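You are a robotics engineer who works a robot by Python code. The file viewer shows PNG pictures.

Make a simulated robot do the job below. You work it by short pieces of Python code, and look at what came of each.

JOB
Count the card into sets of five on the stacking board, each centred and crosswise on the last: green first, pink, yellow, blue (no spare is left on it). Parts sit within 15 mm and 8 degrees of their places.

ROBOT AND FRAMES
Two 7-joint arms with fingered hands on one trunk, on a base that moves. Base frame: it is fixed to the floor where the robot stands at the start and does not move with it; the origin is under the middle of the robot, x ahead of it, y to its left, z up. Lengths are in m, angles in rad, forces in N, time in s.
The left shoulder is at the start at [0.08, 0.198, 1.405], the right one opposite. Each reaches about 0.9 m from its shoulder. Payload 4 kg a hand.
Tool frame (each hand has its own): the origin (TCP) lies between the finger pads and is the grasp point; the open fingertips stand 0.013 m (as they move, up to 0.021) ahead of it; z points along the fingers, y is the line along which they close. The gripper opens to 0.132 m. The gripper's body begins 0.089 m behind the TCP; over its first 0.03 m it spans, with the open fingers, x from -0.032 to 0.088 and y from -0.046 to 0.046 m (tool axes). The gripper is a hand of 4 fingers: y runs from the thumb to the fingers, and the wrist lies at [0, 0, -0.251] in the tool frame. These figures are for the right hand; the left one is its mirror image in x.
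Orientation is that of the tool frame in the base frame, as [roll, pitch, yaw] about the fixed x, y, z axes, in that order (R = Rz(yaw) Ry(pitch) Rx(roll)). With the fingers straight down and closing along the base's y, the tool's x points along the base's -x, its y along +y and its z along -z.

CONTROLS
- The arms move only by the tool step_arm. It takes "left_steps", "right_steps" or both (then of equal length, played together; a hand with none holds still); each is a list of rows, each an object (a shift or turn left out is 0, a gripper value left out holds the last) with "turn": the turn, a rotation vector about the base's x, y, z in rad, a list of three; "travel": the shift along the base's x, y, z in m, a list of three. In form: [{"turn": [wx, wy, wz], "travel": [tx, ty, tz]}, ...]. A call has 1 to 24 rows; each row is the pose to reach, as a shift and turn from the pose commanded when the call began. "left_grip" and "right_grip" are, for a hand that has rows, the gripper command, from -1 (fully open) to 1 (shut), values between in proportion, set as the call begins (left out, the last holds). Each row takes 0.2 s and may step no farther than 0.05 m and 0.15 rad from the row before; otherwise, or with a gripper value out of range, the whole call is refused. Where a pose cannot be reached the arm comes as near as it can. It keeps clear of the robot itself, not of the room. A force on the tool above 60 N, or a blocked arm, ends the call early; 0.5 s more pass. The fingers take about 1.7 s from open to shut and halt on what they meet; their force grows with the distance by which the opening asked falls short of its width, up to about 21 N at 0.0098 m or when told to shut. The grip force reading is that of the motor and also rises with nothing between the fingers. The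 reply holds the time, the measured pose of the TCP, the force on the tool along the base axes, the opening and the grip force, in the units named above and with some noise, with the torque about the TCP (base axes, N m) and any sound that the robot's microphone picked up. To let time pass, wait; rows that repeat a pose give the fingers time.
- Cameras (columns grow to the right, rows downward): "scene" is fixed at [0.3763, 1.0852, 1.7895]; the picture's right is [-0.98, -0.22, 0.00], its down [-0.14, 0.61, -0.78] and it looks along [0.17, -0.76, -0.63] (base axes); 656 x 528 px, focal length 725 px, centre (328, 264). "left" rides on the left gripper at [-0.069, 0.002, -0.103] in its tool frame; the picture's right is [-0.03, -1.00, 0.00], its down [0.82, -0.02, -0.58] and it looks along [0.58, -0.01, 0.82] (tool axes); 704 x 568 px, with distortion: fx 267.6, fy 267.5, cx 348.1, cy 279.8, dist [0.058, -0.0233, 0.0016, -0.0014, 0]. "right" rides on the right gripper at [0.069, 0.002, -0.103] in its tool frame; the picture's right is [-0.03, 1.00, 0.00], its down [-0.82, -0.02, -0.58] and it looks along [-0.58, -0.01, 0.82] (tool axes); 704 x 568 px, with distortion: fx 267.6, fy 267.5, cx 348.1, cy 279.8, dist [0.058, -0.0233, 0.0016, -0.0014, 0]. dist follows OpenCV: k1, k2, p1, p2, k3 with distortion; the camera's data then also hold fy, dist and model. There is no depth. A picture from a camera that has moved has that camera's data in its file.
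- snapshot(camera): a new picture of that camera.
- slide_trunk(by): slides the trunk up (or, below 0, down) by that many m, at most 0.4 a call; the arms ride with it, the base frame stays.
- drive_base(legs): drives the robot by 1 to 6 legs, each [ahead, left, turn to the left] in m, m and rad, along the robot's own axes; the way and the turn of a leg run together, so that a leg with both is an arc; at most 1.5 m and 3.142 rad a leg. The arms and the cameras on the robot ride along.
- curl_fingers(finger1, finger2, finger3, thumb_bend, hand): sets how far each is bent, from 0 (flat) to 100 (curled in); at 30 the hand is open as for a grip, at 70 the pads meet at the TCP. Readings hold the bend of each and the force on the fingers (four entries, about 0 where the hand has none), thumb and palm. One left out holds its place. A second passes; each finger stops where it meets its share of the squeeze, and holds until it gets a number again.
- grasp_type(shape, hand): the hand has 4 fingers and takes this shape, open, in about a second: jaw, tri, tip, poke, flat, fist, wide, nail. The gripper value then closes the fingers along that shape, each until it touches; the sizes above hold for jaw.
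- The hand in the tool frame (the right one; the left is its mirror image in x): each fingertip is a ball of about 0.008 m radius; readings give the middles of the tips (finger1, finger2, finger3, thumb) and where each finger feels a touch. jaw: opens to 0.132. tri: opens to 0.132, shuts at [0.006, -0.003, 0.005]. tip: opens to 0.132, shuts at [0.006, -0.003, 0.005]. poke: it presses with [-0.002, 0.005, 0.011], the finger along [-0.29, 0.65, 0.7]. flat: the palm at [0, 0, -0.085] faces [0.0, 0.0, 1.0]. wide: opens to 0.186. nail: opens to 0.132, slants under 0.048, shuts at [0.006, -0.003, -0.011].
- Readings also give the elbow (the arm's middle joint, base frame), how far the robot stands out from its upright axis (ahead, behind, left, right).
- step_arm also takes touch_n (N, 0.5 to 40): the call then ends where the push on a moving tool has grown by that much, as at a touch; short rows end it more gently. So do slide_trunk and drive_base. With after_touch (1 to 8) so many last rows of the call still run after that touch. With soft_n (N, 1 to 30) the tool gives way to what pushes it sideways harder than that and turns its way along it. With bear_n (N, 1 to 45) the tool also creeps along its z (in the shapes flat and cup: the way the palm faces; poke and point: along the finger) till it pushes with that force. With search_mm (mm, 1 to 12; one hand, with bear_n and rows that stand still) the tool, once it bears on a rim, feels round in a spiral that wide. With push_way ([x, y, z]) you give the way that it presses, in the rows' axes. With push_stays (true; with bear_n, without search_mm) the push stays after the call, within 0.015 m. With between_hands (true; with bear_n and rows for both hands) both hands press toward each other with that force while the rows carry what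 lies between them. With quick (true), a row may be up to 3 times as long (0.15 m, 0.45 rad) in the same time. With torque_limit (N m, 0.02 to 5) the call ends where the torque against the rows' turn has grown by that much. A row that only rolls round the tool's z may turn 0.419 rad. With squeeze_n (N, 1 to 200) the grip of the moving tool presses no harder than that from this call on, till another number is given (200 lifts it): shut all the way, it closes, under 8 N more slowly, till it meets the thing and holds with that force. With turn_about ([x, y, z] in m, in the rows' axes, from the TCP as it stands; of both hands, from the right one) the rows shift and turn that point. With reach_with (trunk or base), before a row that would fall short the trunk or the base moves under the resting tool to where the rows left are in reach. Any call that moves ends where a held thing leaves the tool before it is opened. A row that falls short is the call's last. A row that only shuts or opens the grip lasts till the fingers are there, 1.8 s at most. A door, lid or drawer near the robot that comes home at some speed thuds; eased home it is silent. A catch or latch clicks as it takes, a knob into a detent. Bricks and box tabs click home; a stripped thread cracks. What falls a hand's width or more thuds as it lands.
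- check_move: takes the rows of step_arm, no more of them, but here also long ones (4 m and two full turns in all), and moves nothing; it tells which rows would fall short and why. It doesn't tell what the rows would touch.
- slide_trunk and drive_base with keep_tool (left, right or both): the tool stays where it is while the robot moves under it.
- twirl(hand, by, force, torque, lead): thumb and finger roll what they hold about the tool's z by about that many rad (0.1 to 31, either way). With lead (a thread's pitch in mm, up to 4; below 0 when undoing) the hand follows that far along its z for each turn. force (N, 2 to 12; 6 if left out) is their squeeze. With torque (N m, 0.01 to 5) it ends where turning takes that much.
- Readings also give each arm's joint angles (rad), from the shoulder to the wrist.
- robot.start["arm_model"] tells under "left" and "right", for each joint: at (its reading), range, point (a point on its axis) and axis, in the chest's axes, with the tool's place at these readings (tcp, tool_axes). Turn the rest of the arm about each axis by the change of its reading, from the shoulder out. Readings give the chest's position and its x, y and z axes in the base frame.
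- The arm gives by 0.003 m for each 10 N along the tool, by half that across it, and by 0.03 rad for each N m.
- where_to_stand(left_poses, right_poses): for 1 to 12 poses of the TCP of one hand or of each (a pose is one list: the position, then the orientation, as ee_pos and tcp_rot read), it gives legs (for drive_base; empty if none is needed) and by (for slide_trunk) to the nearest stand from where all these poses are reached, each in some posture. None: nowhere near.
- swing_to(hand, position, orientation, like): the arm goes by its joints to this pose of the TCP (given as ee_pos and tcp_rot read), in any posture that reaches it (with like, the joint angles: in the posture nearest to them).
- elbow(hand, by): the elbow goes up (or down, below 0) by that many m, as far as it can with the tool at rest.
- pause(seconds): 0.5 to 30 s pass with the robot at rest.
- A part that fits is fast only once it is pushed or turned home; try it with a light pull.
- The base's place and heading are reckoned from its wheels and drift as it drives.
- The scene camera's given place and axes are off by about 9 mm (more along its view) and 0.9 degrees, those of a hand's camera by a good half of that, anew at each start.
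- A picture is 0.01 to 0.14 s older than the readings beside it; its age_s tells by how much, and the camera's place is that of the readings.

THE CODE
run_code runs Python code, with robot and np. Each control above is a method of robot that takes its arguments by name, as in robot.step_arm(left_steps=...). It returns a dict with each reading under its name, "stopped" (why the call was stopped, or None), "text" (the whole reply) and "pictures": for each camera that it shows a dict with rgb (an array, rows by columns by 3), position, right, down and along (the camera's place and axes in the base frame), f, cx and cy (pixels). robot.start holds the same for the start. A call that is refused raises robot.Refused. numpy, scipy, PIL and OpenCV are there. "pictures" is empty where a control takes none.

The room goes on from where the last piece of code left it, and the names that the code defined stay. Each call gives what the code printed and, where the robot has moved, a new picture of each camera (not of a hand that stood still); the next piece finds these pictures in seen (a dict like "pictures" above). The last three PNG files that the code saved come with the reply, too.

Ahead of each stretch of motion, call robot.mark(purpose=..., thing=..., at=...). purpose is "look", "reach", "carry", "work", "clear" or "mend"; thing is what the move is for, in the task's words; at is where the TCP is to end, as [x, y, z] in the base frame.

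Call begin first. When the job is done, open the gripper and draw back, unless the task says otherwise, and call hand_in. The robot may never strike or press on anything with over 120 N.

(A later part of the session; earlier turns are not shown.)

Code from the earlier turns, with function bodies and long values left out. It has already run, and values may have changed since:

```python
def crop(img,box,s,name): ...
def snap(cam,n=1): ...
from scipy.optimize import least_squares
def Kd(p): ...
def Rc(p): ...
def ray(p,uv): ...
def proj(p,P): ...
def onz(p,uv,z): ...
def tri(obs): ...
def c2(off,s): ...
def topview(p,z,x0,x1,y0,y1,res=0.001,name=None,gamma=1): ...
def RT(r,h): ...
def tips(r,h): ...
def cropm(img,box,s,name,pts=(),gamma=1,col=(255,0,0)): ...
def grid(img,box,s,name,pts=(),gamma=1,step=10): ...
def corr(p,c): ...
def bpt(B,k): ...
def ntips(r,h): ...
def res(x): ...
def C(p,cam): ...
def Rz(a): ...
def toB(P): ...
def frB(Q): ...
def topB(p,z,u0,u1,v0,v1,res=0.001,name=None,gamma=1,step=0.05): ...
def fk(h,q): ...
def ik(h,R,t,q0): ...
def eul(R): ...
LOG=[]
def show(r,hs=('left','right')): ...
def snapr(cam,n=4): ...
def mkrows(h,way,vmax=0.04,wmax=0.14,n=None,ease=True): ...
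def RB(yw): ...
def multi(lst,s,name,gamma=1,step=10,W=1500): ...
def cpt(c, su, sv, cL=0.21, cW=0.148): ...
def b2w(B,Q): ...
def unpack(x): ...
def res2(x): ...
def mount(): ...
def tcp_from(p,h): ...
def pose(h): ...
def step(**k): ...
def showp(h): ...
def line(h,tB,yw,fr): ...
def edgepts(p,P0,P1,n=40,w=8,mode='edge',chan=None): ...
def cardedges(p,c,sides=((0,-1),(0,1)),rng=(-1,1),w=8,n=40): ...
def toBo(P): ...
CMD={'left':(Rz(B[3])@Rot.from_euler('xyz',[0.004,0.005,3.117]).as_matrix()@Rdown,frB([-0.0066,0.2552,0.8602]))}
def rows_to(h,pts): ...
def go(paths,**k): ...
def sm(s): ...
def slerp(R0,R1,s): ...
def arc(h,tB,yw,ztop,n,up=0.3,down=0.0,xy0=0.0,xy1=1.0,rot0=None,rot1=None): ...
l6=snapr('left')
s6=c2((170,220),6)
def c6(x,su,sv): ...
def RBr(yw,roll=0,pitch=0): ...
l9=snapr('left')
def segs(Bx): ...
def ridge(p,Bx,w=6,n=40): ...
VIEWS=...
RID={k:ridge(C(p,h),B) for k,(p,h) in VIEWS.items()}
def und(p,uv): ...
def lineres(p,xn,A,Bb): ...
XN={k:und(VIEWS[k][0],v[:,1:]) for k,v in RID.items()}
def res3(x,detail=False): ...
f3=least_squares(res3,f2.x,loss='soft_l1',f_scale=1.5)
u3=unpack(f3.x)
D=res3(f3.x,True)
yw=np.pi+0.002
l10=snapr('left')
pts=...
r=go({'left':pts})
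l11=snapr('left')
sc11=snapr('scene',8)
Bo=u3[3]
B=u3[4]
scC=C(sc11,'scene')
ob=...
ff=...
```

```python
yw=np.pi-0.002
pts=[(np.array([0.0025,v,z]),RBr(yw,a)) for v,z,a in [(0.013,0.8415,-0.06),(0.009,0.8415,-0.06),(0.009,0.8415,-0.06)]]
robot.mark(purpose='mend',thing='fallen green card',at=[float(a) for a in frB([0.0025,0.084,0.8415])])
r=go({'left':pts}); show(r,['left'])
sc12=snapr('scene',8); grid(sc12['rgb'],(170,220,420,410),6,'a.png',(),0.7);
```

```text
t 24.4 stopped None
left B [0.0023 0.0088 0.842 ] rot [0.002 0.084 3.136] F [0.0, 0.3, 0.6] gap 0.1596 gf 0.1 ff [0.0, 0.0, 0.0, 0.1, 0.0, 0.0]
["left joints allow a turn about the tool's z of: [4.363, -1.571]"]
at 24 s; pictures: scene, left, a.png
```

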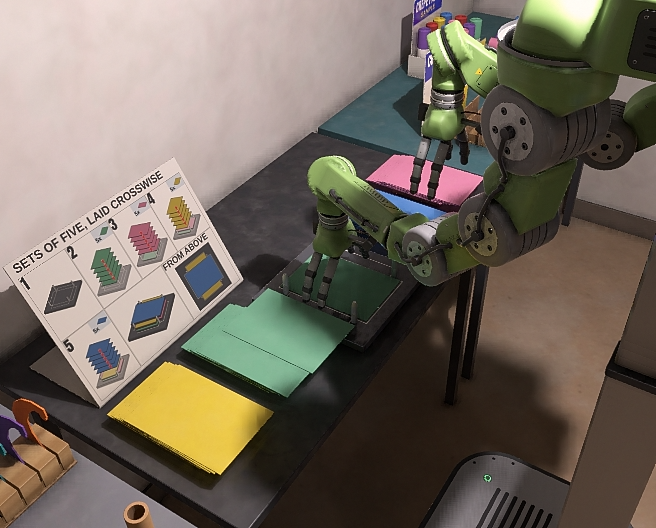

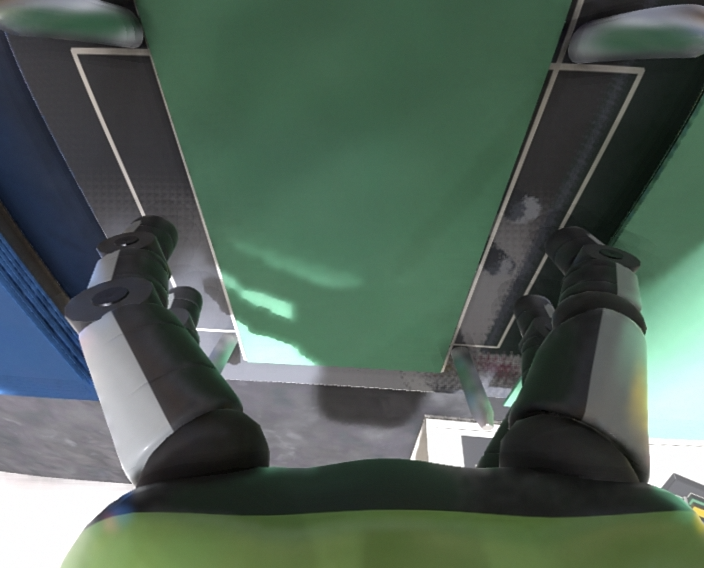

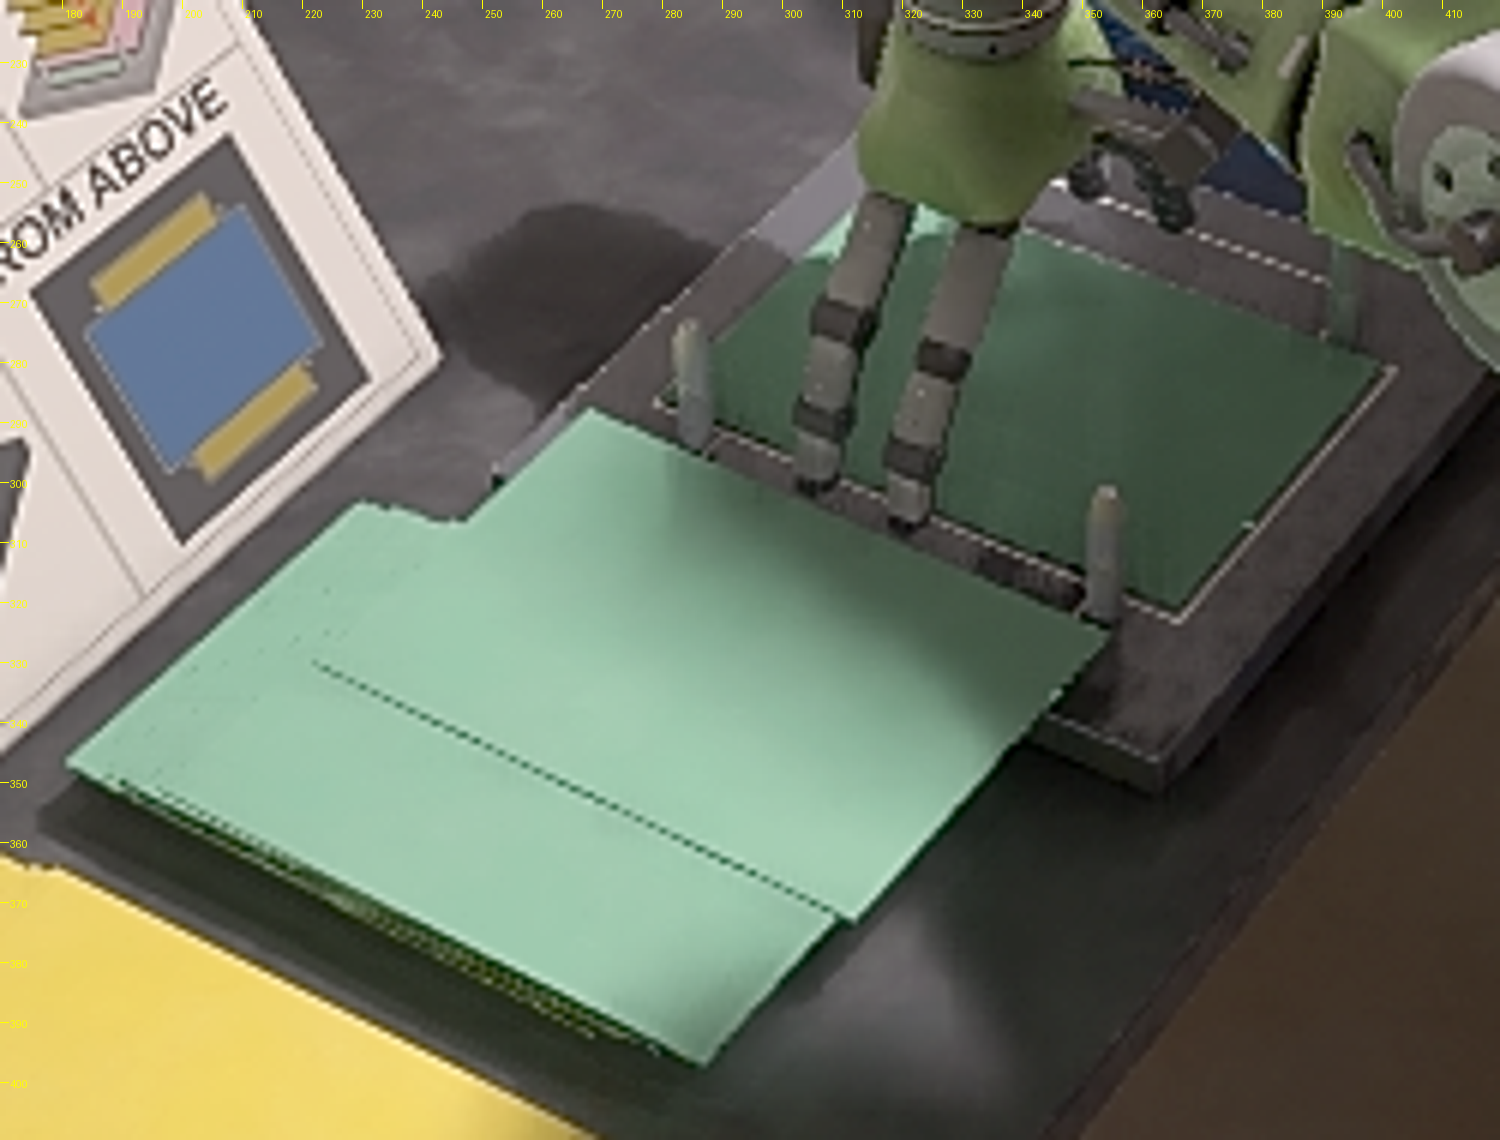

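```python
pts=[(np.array([0.003,v,0.841]),RBr(yw,-0.06)) for v in (0.014,0.022,0.034,0.048,0.062,0.073,0.080,0.0825)]
r=go({'left':pts}); show(r,['left'])
sc13=snapr('scene',6); l13=snapr('left'); scC=C(sc13,'scene')
grid(sc13['rgb'],(170,220,420,410),6,'a.png',(),0.7);
E=cardedges(C(l13,'left'),[0.004,0.253,0.8399,0],sides=((0,-1),(1,0)),rng=(-0.85,1),w=10,n=20); print({k:np.round(v[:,:2]*1000,1).tolist() for k,v in E.items()})
```

```text
t 26.7 stopped None
left B [0.0046 0.0824 0.8431] rot [0.002 0.084 3.136] F [0.3, 0.2, 0.8] gap 0.1595 gf 0.0 ff [0.1, 0.0, 0.0, 0.0, 0.1, 0.0]
["left joints allow a turn about the tool's z of: [4.189, -1.745]"]
{(0, -1): [[-75.2, 178.2], [-65.0, 178.2], [-54.8, 178.3], [-45.4, 176.5], [-34.4, 178.5], [-23.4, 180.2], [-14.6, 177.2], [-4.3, 177.4], [5.4, 176.5], [16.8, 178.7], [30.1, 184.2], [35.0, 174.9], [45.3, 175.1], [58.8, 180.6], [67.9, 178.7], [79.2, 180.3], [89.4, 180.3], [99.7, 180.4], [110.0, 180.4]], (1, 0): [[101.4, 184.2], [106.8, 192.7], [115.4, 202.6], [119.4, 211.1], [110.6, 215.0], [110.6, 222.1], [112.3, 229.8], [115.9, 238.6], [120.2, 247.7], [120.0, 254.9], [114.3, 259.2], [114.0, 266.2], [102.3, 266.7], [117.9, 282.7], [116.7, 289.3], [107.1, 290.3], [115.7, 303.0], [121.0, 313.9], [117.4, 318.7], [116.2, 325.0]]}
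at 27 s; pictures: scene, left, a.png
```

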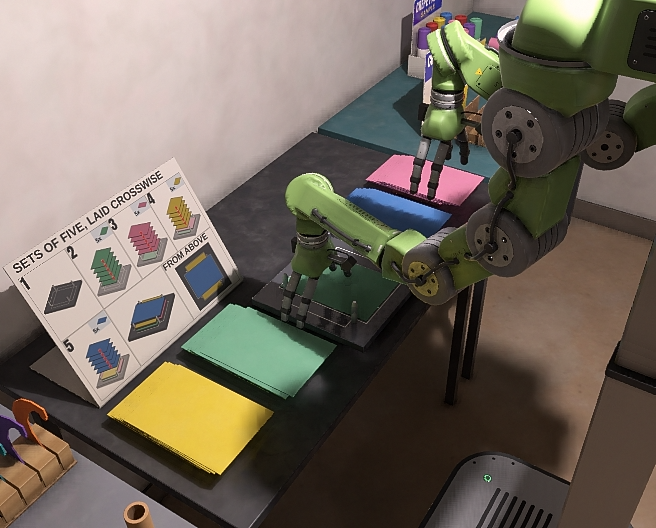

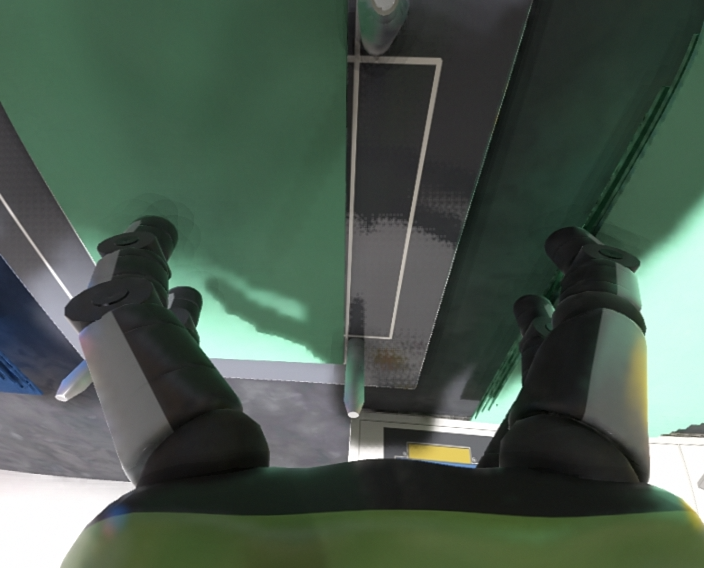

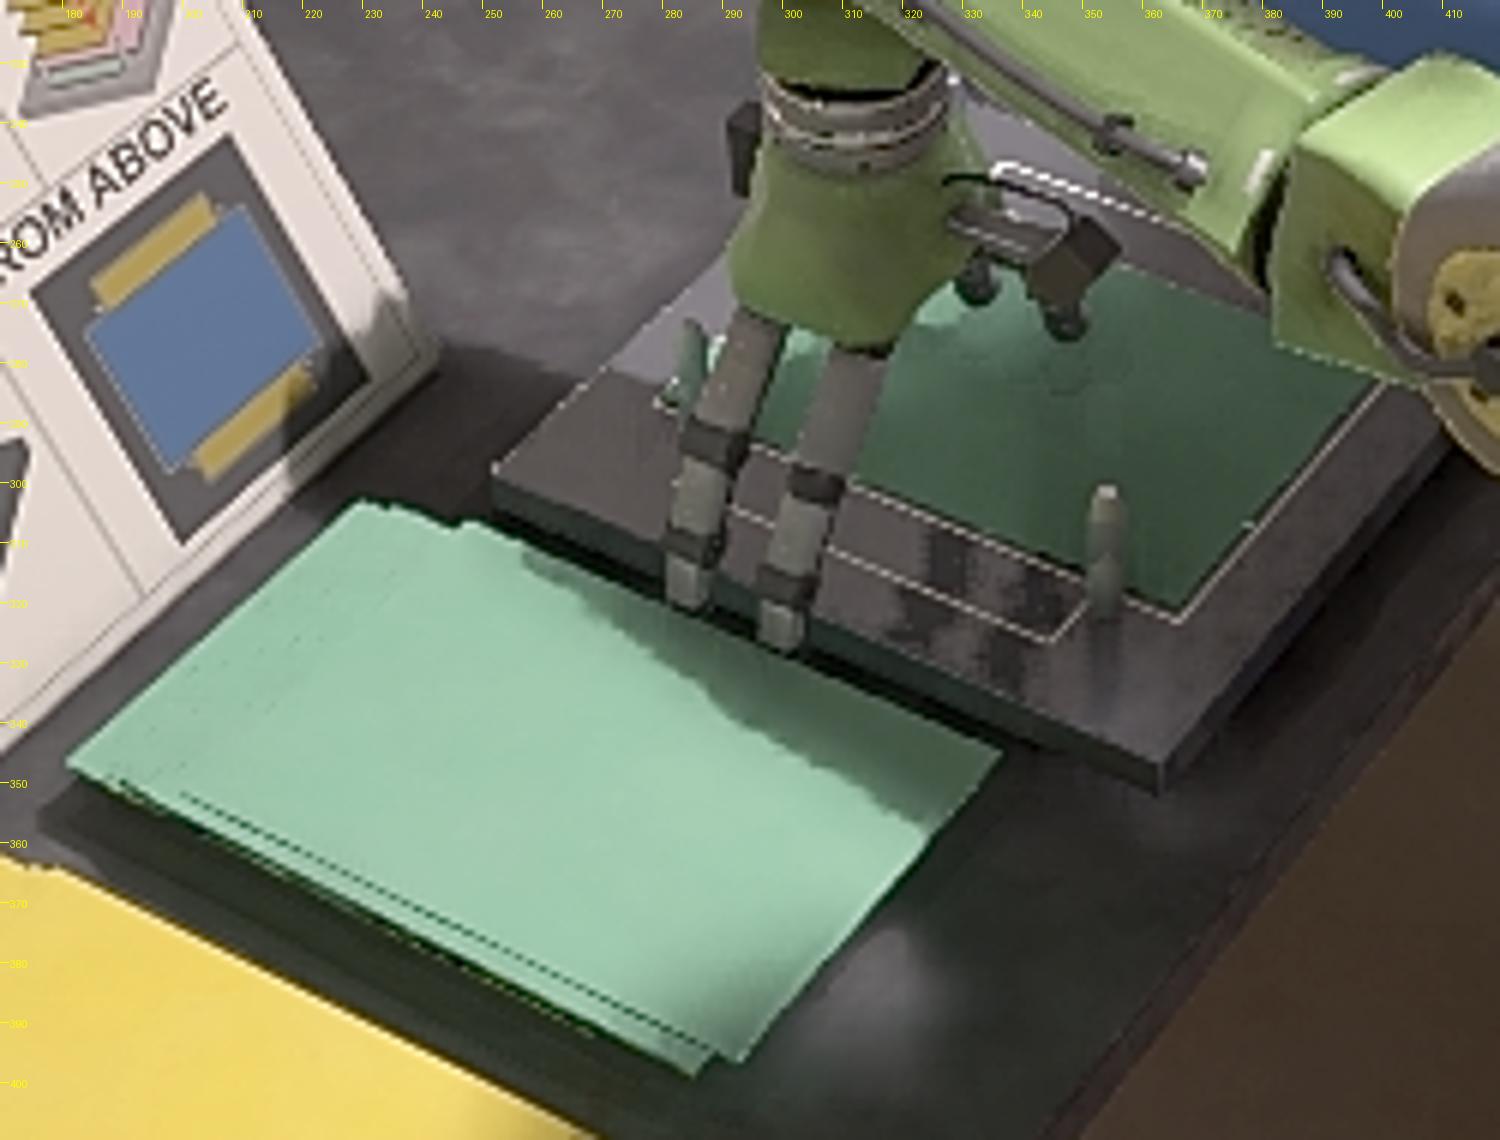

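```python
robot.mark(purpose='reach',thing='green card',at=[float(a) for a in frB([0.004,0.256,0.8385])])
p=arc('left',[0.004,0.256,0.872],np.pi-0.005,0.872,8,up=0.3,xy0=0.12)
r=go({'left':p}); show(r,['left'])
l14=snapr('left')
r=go({'left':[(np.array([0.004,0.256,z]),RBr(np.pi-0.005)) for z in (0.865,0.852,0.842,0.8385)]},left_grip=-0.86); show(r,['left']); showp('left')
l15=snapr('left')
robot.mark(purpose='work',thing='green card',at=[float(a) for a in frB([0.004,0.256,0.8385])])
r=step(left_steps=[{'travel':[0,0,0]}],left_grip=-0.5,squeeze_n=5); show(r,['left']); print(r['left_fingertips'])
l16=snapr('left'); sc16=snapr('scene',6)
grid(sc16['rgb'],(170,280,360,420),7,'a.png',(),0.7)
for p_ in (l15,l16):
    E=cardedges(C(p_,'left'),[0.004,0.255,0.8399,0],rng=(-0.85,1),w=16,n=20); print({k:np.round(v[[0,2,4,-5,-3,-2],:2]*1000,1).tolist() for k,v in E.items()})
```

```text
t 28.8 stopped None
left B [0.0025 0.2562 0.8724] rot [0.002 0.004 3.134] F [0.7, -0.3, 0.3] gap 0.1595 gf 0.1 ff [0.0, 0.0, 0.1, 0.1, 0.0, 0.1]
["left joints allow a turn about the tool's z of: [3.84, -2.269]"]
t 29.8 stopped None
left B [0.0046 0.2566 0.8391] rot [0.005 0.001 3.134] F [-0.4, 0.1, 0.0] gap 0.1725 gf 0.0 ff [0.1, 0.0, 0.1, 0.1, 0.1, 0.1]
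["left joints allow a turn about the tool's z of: [3.84, -2.269]"]
left true TCP in B [0.0033 0.2568 0.8396] rpy [-0.0023 -0.0027  3.135 ]
t 30.9 stopped None
left B [0.0052 0.2554 0.8408] rot [0.002 0.001 3.134] F [-0.7, 0.6, 2.9] gap 0.1487 gf 5.5 ff [3.3, 3.7, 4.0, 0.0, 2.1, 0.1]
["left joints allow a turn about the tool's z of: [3.84, -2.269]"]
[[-0.0179, 0.0801, 0.0006], [0.0179, 0.0797, 0.0026], [0.0182, -0.0806, 0.0002], [-0.0195, -0.0808, 0.0011]]
{(0, -1): [[-74.7, 179.8], [-54.2, 179.9], [-33.7, 179.9], [68.5, 180.2], [88.9, 180.3], [99.1, 180.3]], (0, 1): [[-84.5, 333.2], [-63.6, 333.0], [-43.0, 332.7], [69.5, 331.5], [87.6, 327.3], [100.2, 331.3]]}
{(0, -1): [[-75.1, 181.4], [-54.7, 181.4], [-34.3, 181.5], [67.7, 181.8], [88.1, 181.9], [98.3, 181.8]], (0, 1): [[-85.5, 327.7], [-65.2, 327.8], [-44.8, 327.9], [67.7, 328.3], [95.2, 340.0], [98.4, 328.3]]}
at 31 s; pictures: scene, left, a.png
```

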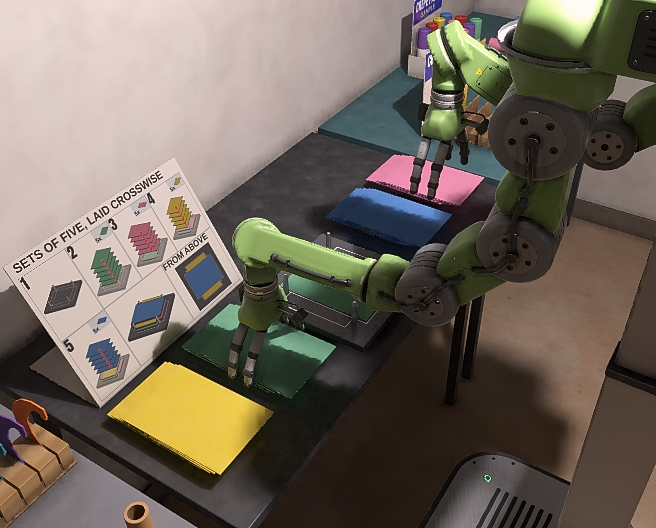

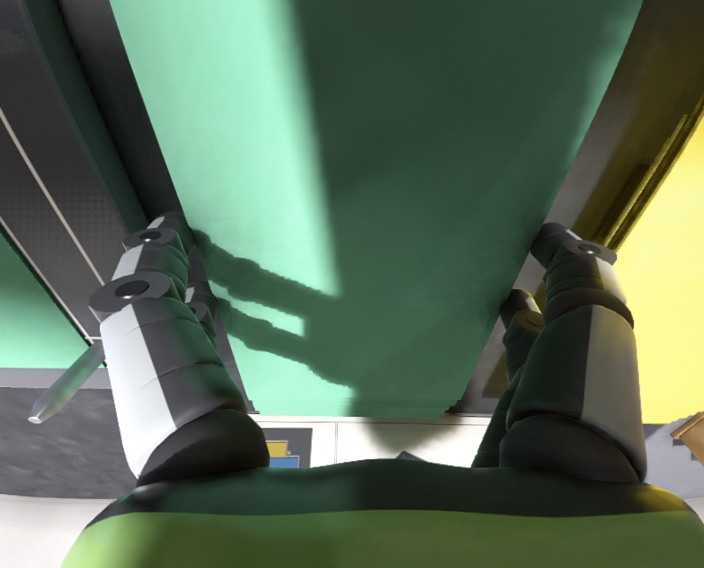

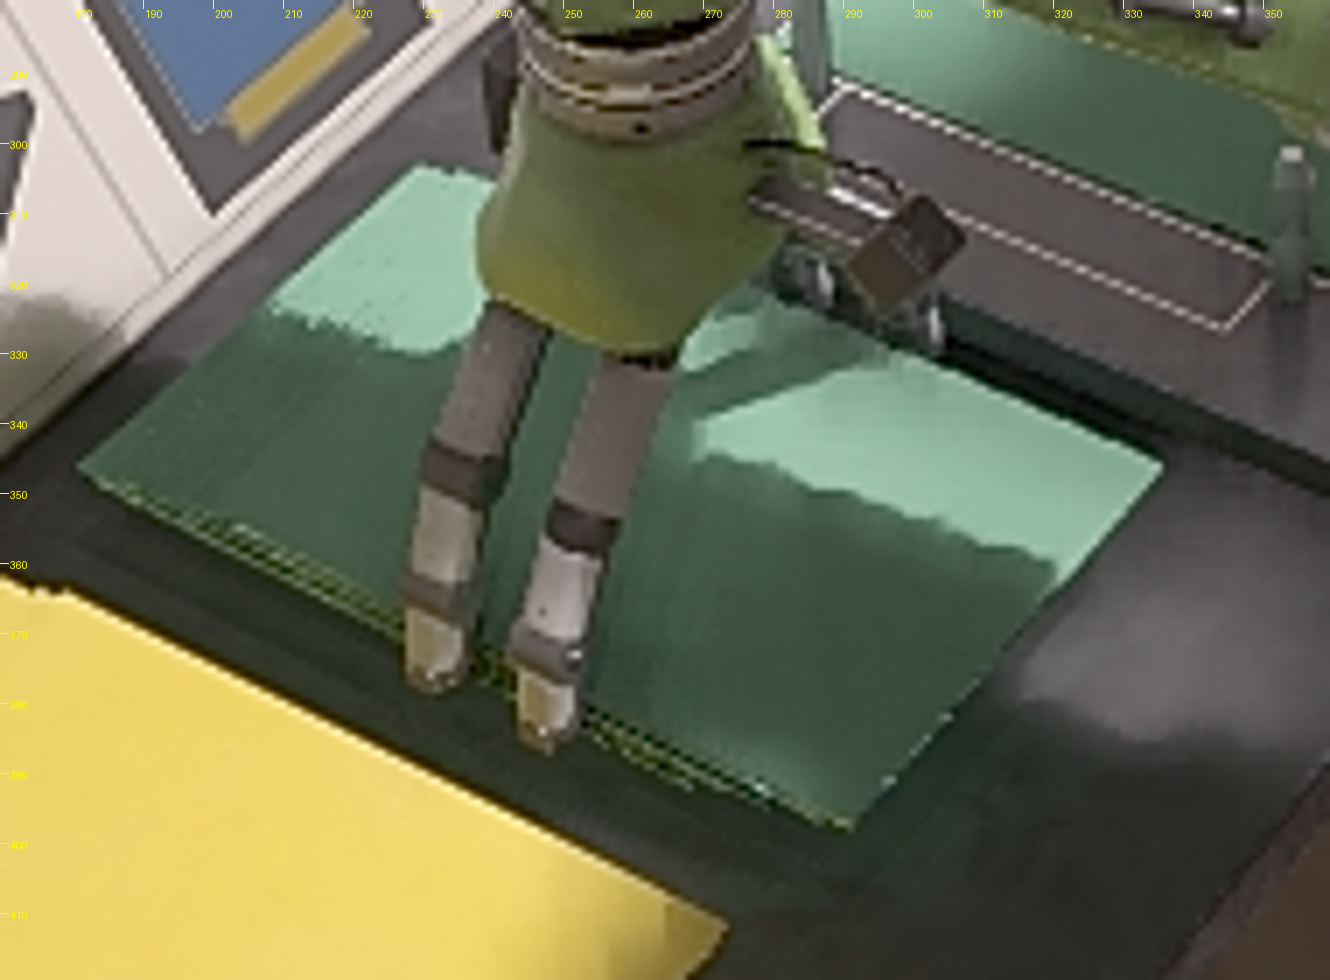

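```python
def toolcam(p,h):
    """camera expressed in a hand-fixed frame: a forward (away from camera side), b left, c up; origin TCP"""
    R,t=tcp_from(p,h); F=R@(np.diag([1.,-1,-1]) if h=='left' else np.diag([-1.,1,-1])); q=C(p,h)
    q['position']=(q['position']-t)@F; Rm=F.T@Rc(q); q['right'],q['down'],q['along']=Rm.T; return q,F
def rel(p,h,z0=-0.002,y0=0,w=14,rn=(-0.075,-0.035),rf=(0.055,0.098),verbose=False):
    q,F=toolcam(p,h); out={}
    for it in range(2):
        pts={}
        for sv in (-1,1):
            L=[]
            for a,b in (rn,rf):
                e=edgepts(q,np.array([a,y0+sv*.074,z0]),np.array([b,y0+sv*.074,z0]),12,w if it==0 else 9)
                L.append(np.array([onz(q,x[:2],z0) for x in e]).reshape(-1,3))
            pts[sv]=L
        cam=q['position']; est=[]
        for j in range(2):
            if min(len(pts[s][j]) for s in (-1,1))<3: est.append([np.nan]*3); continue
            am=np.mean((rn,rf)[j]); ys=[]
            for s in (-1,1):
                P=pts[s][j]; ys.append(np.median(P[:,1]))
            k=0.148/(ys[1]-ys[0]); est.append([am,cam[1]+(np.mean(ys)-cam[1])*k,cam[2]+(z0-cam[2])*k])
        est=np.array(est); z0=np.nanmean(est[:,2]); y0=np.nanmean(est[:,1])
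    if verbose: print({s:[np.round(P[:,1]*1000,1).tolist() for P in pts[s]] for s in pts})
    d=est[1]-est[0]; mid=est[0]+d*(0-est[0,0])/d[0]
    return dict(y=round(mid[1]*1000,1),z=round(mid[2]*1000,1),yaw=round(d[1]/d[0],4),znear=round(est[0,2]*1000,1),zfar=round(est[1,2]*1000,1))
for k in ('l3','l4','l5','l6','l8','l9','l10','l15','l16'): print(k,rel(globals()[k],'left'))
print('l10',rel(l10,'left',z0=-0.008,verbose=True))
```

```text
l3 {'y': np.float64(0.4), 'z': np.float64(0.3), 'yaw': np.float64(0.0147), 'znear': np.float64(-0.2), 'zfar': np.float64(1.0)}
l4 {'y': np.float64(0.3), 'z': np.float64(0.3), 'yaw': np.float64(0.0153), 'znear': np.float64(0.5), 'zfar': np.float64(0.1)}
l5 {'y': np.float64(0.5), 'z': np.float64(-0.9), 'yaw': np.float64(0.0149), 'znear': np.float64(-1.0), 'zfar': np.float64(-0.8)}
l6 {'y': np.float64(0.4), 'z': np.float64(-1.6), 'yaw': np.float64(0.0126), 'znear': np.float64(-1.8), 'zfar': np.float64(-1.4)}
l8 {'y': np.float64(1.3), 'z': np.float64(-1.1), 'yaw': np.float64(0.0181), 'znear': np.float64(-1.1), 'zfar': np.float64(-1.2)}
l9 {'y': np.float64(0.2), 'z': np.float64(-1.7), 'yaw': np.float64(0.0143), 'znear': np.float64(-1.7), 'zfar': np.float64(-1.7)}
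l10 {'y': np.float64(-0.1), 'z': np.float64(-5.5), 'yaw': np.float64(-0.0012), 'znear': np.float64(-5.5), 'zfar': np.float64(-5.4)}
l15 {'y': np.float64(-0.9), 'z': np.float64(3.2), 'yaw': np.float64(0.0036), 'znear': np.float64(3.6), 'zfar': np.float64(2.7)}
l16 {'y': np.float64(0.6), 'z': np.float64(-0.3), 'yaw': np.float64(0.0092), 'znear': np.float64(-0.4), 'zfar': np.float64(-0.0)}
{-1: [[-74.1, -74.0, -74.0, -74.0, -74.0, -74.0, -74.0, -74.0, -74.0, -74.0, -74.0, -74.0], [-71.9, -74.2, -74.2, -74.2, -74.3, -74.2, -74.0, -74.1, -74.4, -74.5, -74.5, -74.3]], 1: [[74.0, 74.0, 72.0, 74.0, 74.0, 74.0, 72.1, 74.0, 74.0, 74.0, 74.0, 72.1], [74.0, 74.0, 74.0, 73.9, 73.9, 72.2, 72.2, 74.0, 74.0, 72.3, 72.3, 72.2]]}
l10 {'y': np.float64(-0.1), 'z': np.float64(-5.5), 'yaw': np.float64(-0.0012), 'znear': np.float64(-5.5), 'zfar': np.float64(-5.4)}
at 31 s; pictures: none, as the robot has not moved
```

```python
def rel(p,h,z0=-0.002,y0=0,w=14,rn=(-0.075,-0.035),rf=(0.055,0.098),verbose=False,_f=rel): return {k:float(v) for k,v in _f(p,h,z0,y0,w,rn,rf,verbose).items()}
robot.mark(purpose='reach',thing='green card',at=[float(a) for a in frB([0.004,0.2555,0.8416])])
r=go({'left':[(np.array([0.004,0.2555,z]),RBr(np.pi-0.005)) for z in (0.8385,0.8400,0.8416)]},left_grip=-0.72); show(r,['left']); showp('left')
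l17=snapr('left'); print(rel(l17,'left',verbose=True))
```

```text
t 32.8 stopped None
left B [0.004  0.2542 0.8427] rot [0.002 0.001 3.134] F [0.4, -0.8, 0.8] gap 0.1586 gf 0.0 ff [0.0, 0.0, 0.1, 0.0, 0.0, 0.0]
["left joints allow a turn about the tool's z of: [3.84, -2.269]"]
left true TCP in B [0.0039 0.2562 0.8434] rpy [-0.0007 -0.0031  3.1338]
{-1: [[-73.7, -73.7, -73.7, -73.6, -73.6, -73.6, -73.5, -73.5, -73.5, -73.4, -73.4, -73.4], [-72.7, -72.7, -72.7, -72.7, -72.7, -72.7, -72.6, -72.5, -72.5, -72.6, -72.5, -72.5]], 1: [[73.9, 73.9, 74.0, 73.9, 74.0, 74.1, 74.1, 74.1, 74.3, 74.3, 74.3, 74.3], [75.4, 75.5, 75.5, 75.6, 75.7, 75.7, 75.9, 75.8, 75.7, 75.9, 75.9, 75.9]]}
{'y': 0.8, 'z': -2.9, 'yaw': 0.0093, 'znear': -3.1, 'zfar': -2.6}
at 33 s; pictures: scene, left
```

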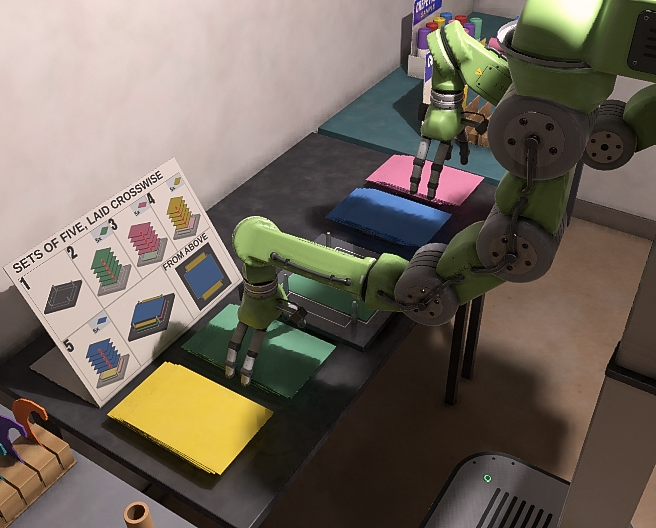

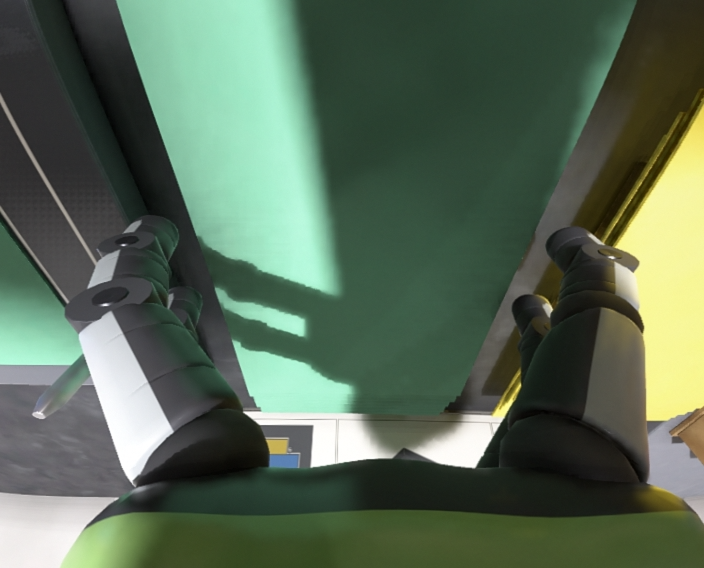

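```python
r=step(left_steps=[{'travel':[0,0,0]}],left_grip=-0.5,squeeze_n=3); show(r,['left']); print(r['left_fingertips'])
l18=snapr('left'); print(rel(l18,'left')); r18=snapr('right',6); sc18=snapr('scene',6)
if min(np.array(r['left_finger forces'])[[0,1,2,4]])>0.4:
    robot.mark(purpose='carry',thing='green card',at=[float(a) for a in frB([0,0,0.827])])
    r=go({'left':[(np.array([0.004,0.2555,0.8416+z]),RBr(np.pi-0.005)) for z in (0.002,0.006,0.012)]}); show(r,['left']); print(r['left_fingertips'])
    l19=snapr('left'); print(rel(l19,'left')); r19=snapr('right',6); sc19=snapr('scene',6)
    multi([(r18['rgb'],(610,140,704,220)),(r19['rgb'],(610,140,704,220)),(sc18['rgb'],(230,355,320,410)),(sc19['rgb'],(230,355,320,410))],8,'a.png',0.7,W=1520)
    multi([(l18['rgb'],(220,370,490,430)),(l19['rgb'],(220,370,490,430))],5,'b.png')
```

```text
t 33.9 stopped None
left B [0.0044 0.255  0.844 ] rot [0.002 0.001 3.134] F [0.5, -0.1, 0.7] gap 0.1442 gf 3.1 ff [2.1, 3.2, 3.9, 0.0, 1.2, 0.0]
["left joints allow a turn about the tool's z of: [3.84, -2.269]"]
[[-0.018, 0.0799, 0.002], [0.0179, 0.0798, 0.0017], [0.0178, -0.0811, 0.0022], [-0.0183, -0.0814, 0.0015]]
{'y': 0.3, 'z': -3.8, 'yaw': 0.0079, 'znear': -4.0, 'zfar': -3.6}
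t 35.0 stopped None
left B [0.0037 0.2542 0.8553] rot [0.002 0.001 3.134] F [-0.2, -0.1, 0.1] gap 0.1436 gf 3.4 ff [2.0, 3.1, 4.0, 0.0, 1.2, 0.1]
["left joints allow a turn about the tool's z of: [3.84, -2.269]"]
[[-0.018, 0.0799, 0.002], [0.0179, 0.0798, 0.0017], [0.0186, -0.0801, 0.0024], [-0.0183, -0.0814, 0.0015]]
{'y': 3.7, 'z': 0.6, 'yaw': 0.0079, 'znear': 0.6, 'zfar': 0.5}
at 35 s; pictures: scene, left, a.png, b.png
```

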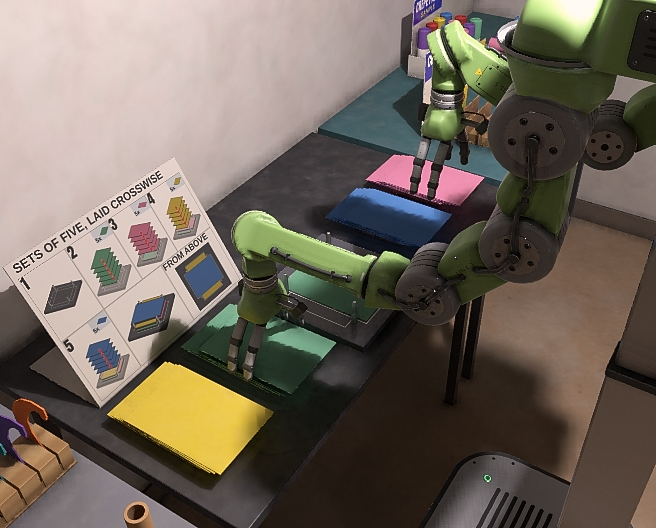

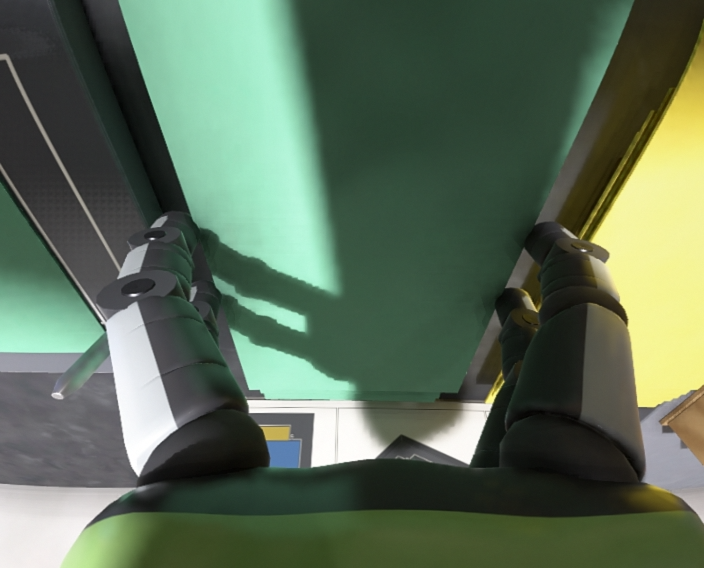

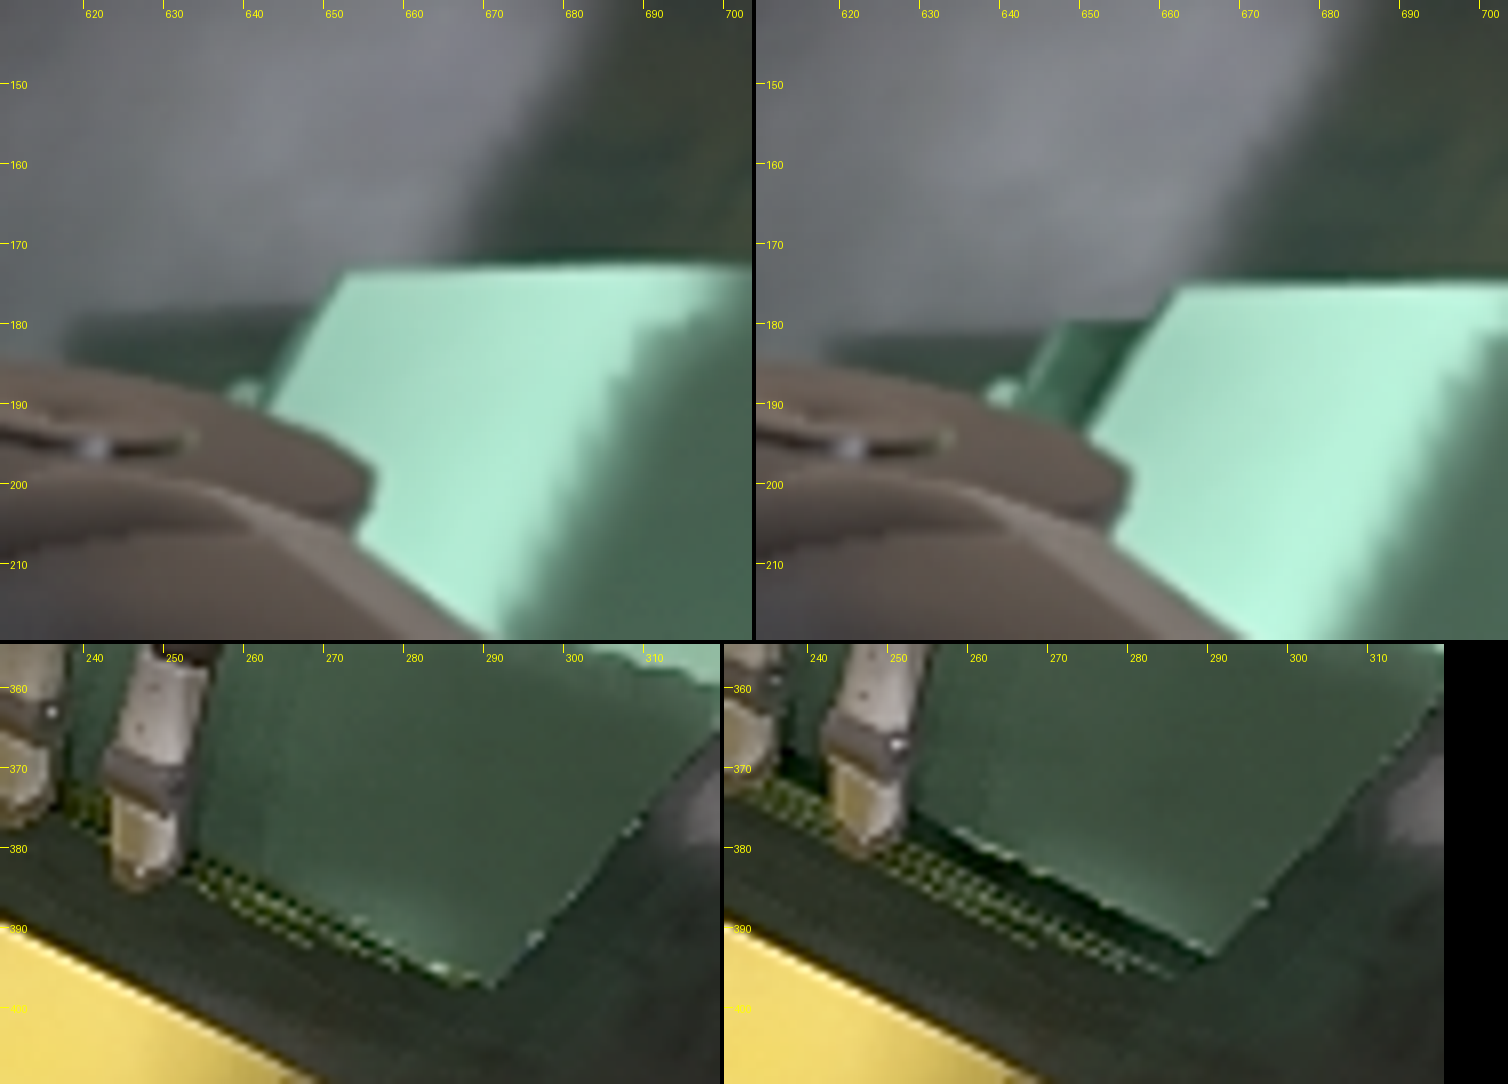

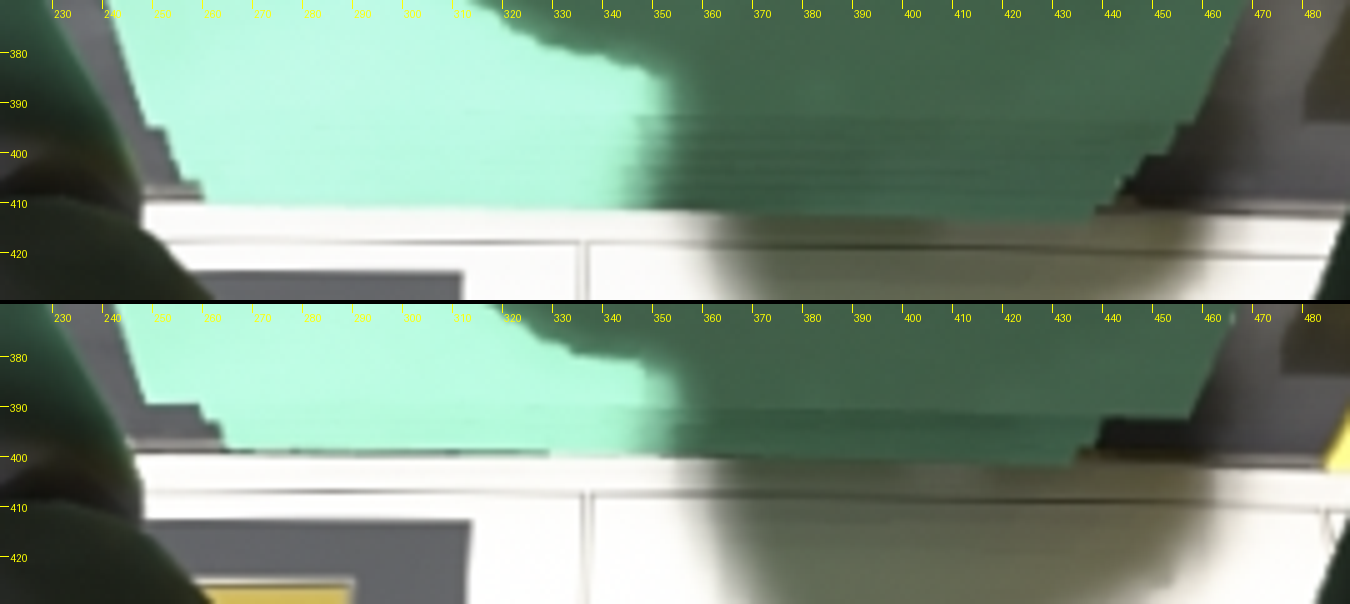

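```python
print(rel(l19,'left',z0=-0.0045,w=5,verbose=True))
l19b=snapr('left'); print(rel(l19b,'left',z0=-0.0045,w=5))
multi([(p_['rgb'],b) for p_ in (l6,l19) for b in ((130,195,240,340),(480,205,590,340))],6,'a.png',0.5,W=1400)
```

```text
{-1: [[-74.2, -74.2, -74.2, -74.1, -74.1, -74.0, -74.0, -74.0, -73.9, -73.9, -73.9, -73.9], [-73.1, -73.0, -73.0, -73.0, -73.0, -72.9, -72.8, -72.8, -72.7, -72.7, -72.7, -72.7]], 1: [[74.3, 74.4, 74.4, 74.4, 74.4, 74.3, 74.4, 74.5, 74.2, 74.3, 74.5, 74.4], [74.7, 74.6, 74.8, 74.7, 74.4, 74.9, 74.1, 75.4, 74.8, 74.9, 75.0, 74.9]]}
{'y': 0.5, 'z': -4.8, 'yaw': 0.0062, 'znear': -4.6, 'zfar': -5.1}
{'y': 0.5, 'z': -4.8, 'yaw': 0.0061, 'znear': -4.6, 'zfar': -5.1}
at 35 s; pictures: a.png
```

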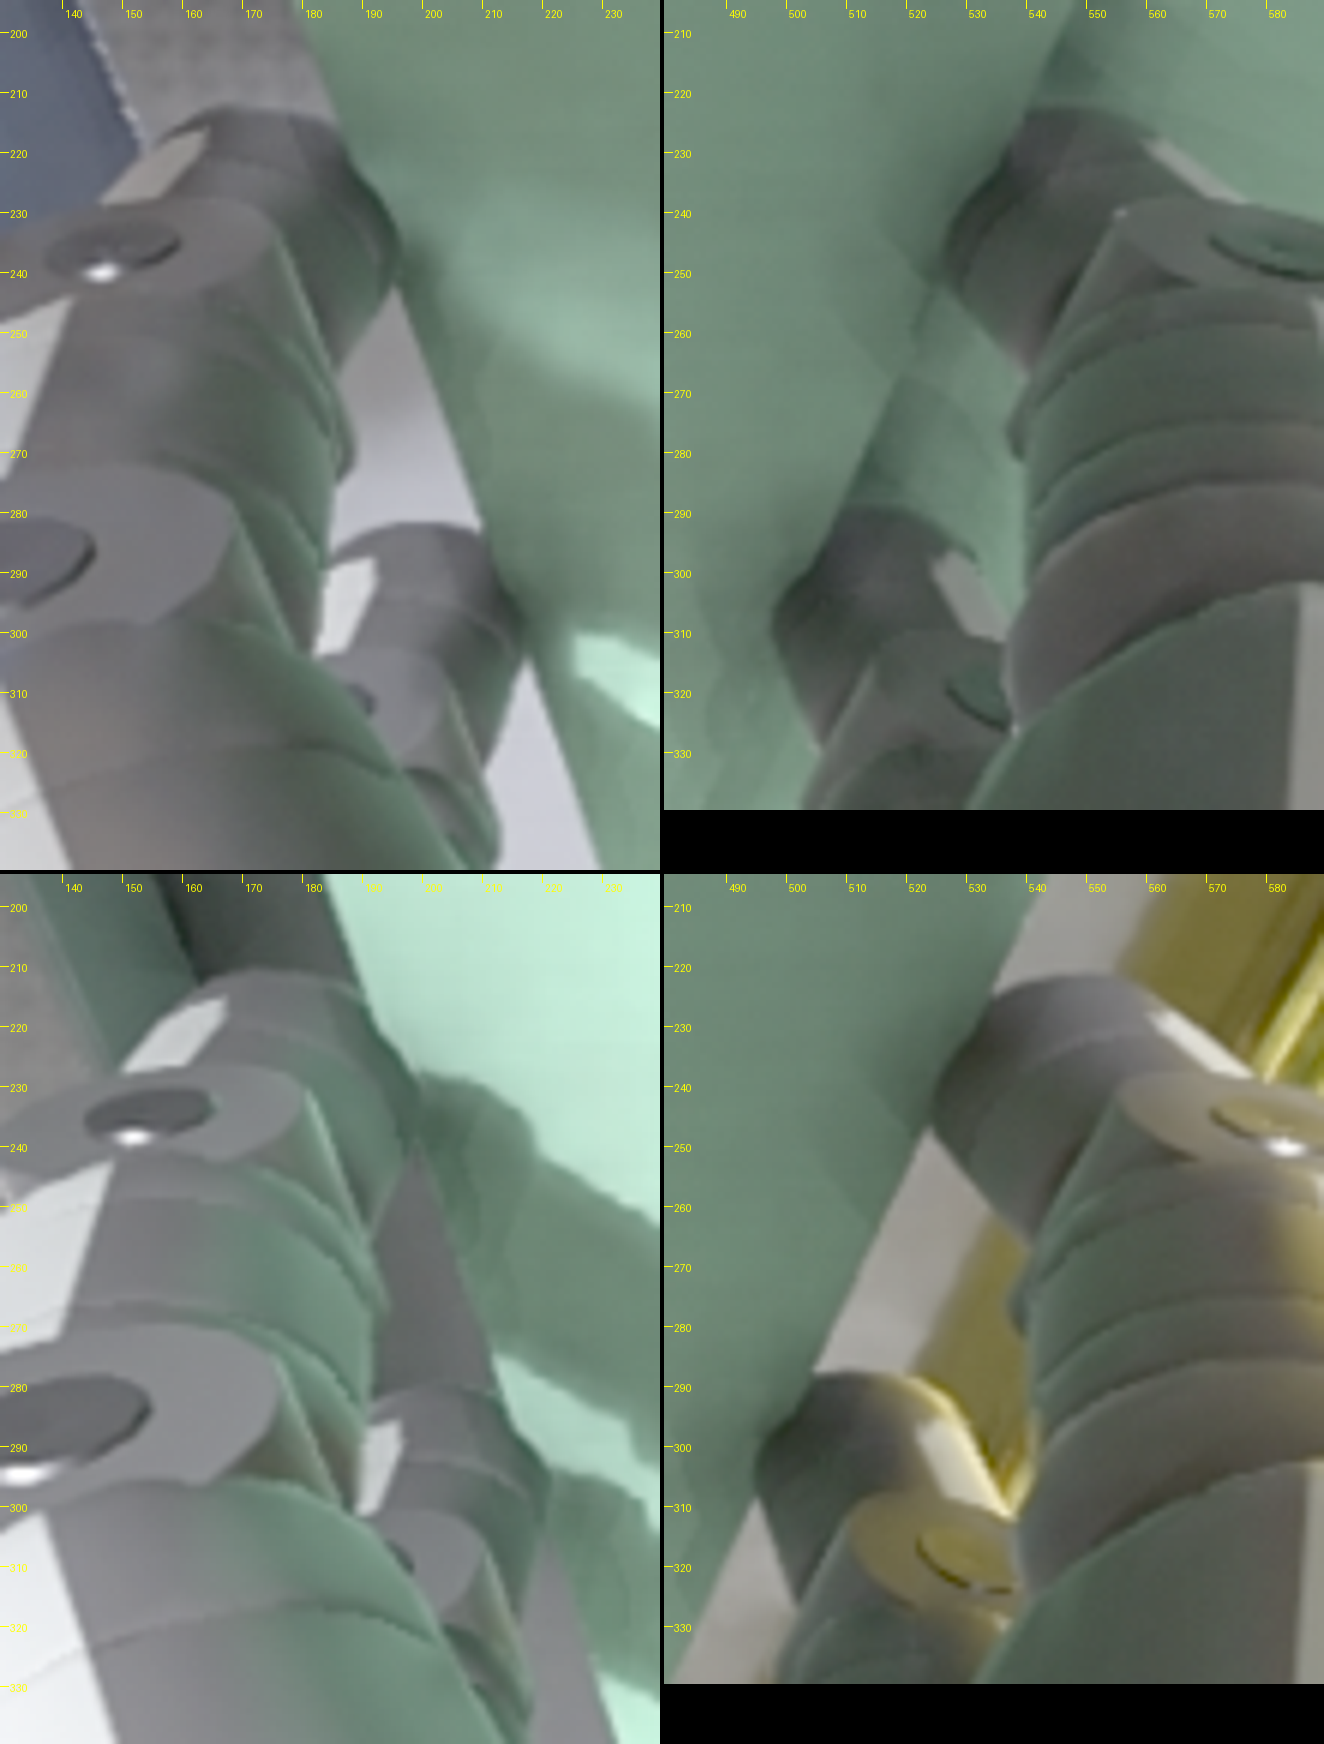

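```python
def faredge(p,h,z,a0=0.105,w=6):
    q,F=toolcam(p,h); e=edgepts(q,np.array([a0,-.074,z]),np.array([a0,-.064,z]),5,w); e2=edgepts(q,np.array([a0,.064,z]),np.array([a0,.073,z]),5,w)
    return [round(float(np.median([onz(q,x[:2],z)[0] for x in ee]))*1000,1) for ee in (e,e2)]
print(faredge(l19,'left',-0.0048),faredge(l9,'left',-0.0017))
def carry(h,tB,yw,ztop=0.897,nxy=9,rot=(0.0,1.0),zgate=0.886):
    R0,t0=CMD[h]; a=toB(t0); b=np.array(tB,float); R1=RBr(yw); pts=[]
    for i in range(1,nxy+1):
        s=i/nxy; p=a+(b-a)*sm(s); p[2]=a[2]+(ztop-a[2])*np.sin(np.pi/2*min(1,s/0.36))**1.5+(zgate-ztop)*sm((s-0.7)/0.45)/sm(0.3/0.45)
        pts.append((p,slerp(R0,R1,sm((s-rot[0])/(rot[1]-rot[0])))))
    d=zgate-b[2]; fr=(0.14,0.38,0.66,0.89,1.0) if d>0.04 else (0.2,0.52,0.84,1.0)
    for f_ in fr: pts.append((np.array([b[0],b[1],zgate-d*f_]),R1))
    return pts
p=carry('left',[0.0,-0.0003,0.8286],np.pi-0.004); print(np.array([a for a,b in p]))
r=go({'left':p}); show(r,['left']); showp('left')
l20=snapr('left'); print(rel(l20,'left',z0=-0.0045,w=4))
```

```text
[104.2, 103.7] [105.7, 105.1]
[[ 0.0039  0.2467  0.8674]
 [ 0.0035  0.2232  0.8861]
 [ 0.003   0.1892  0.8966]
 [ 0.0023  0.1488  0.897 ]
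 [ 0.0017  0.1064  0.897 ]
 [ 0.001   0.066   0.897 ]
 [ 0.0005  0.032   0.8958]
 [ 0.0001  0.0085  0.8913]
 [ 0.     -0.0003  0.886 ]
 [ 0.     -0.0003  0.878 ]
 [ 0.     -0.0003  0.8642]
 [ 0.     -0.0003  0.8481]
 [ 0.     -0.0003  0.8349]
 [ 0.     -0.0003  0.8286]]
t 38.3 stopped None
left B [ 0.0011 -0.0001  0.8294] rot [ 0.005 -0.001  3.135] F [-0.7, -1.0, -0.7] gap 0.1438 gf 2.9 ff [1.6, 3.5, 3.5, 0.0, 1.5, 0.1]
["left joints allow a turn about the tool's z of: [4.538, -1.571]"]
left true TCP in B [0.0012 0.0002 0.83  ] rpy [-0.0021 -0.0033  3.1353]
{'y': 0.3, 'z': -5.1, 'yaw': 0.0074, 'znear': -4.4, 'zfar': -6.1}
at 38 s; pictures: scene, left
```

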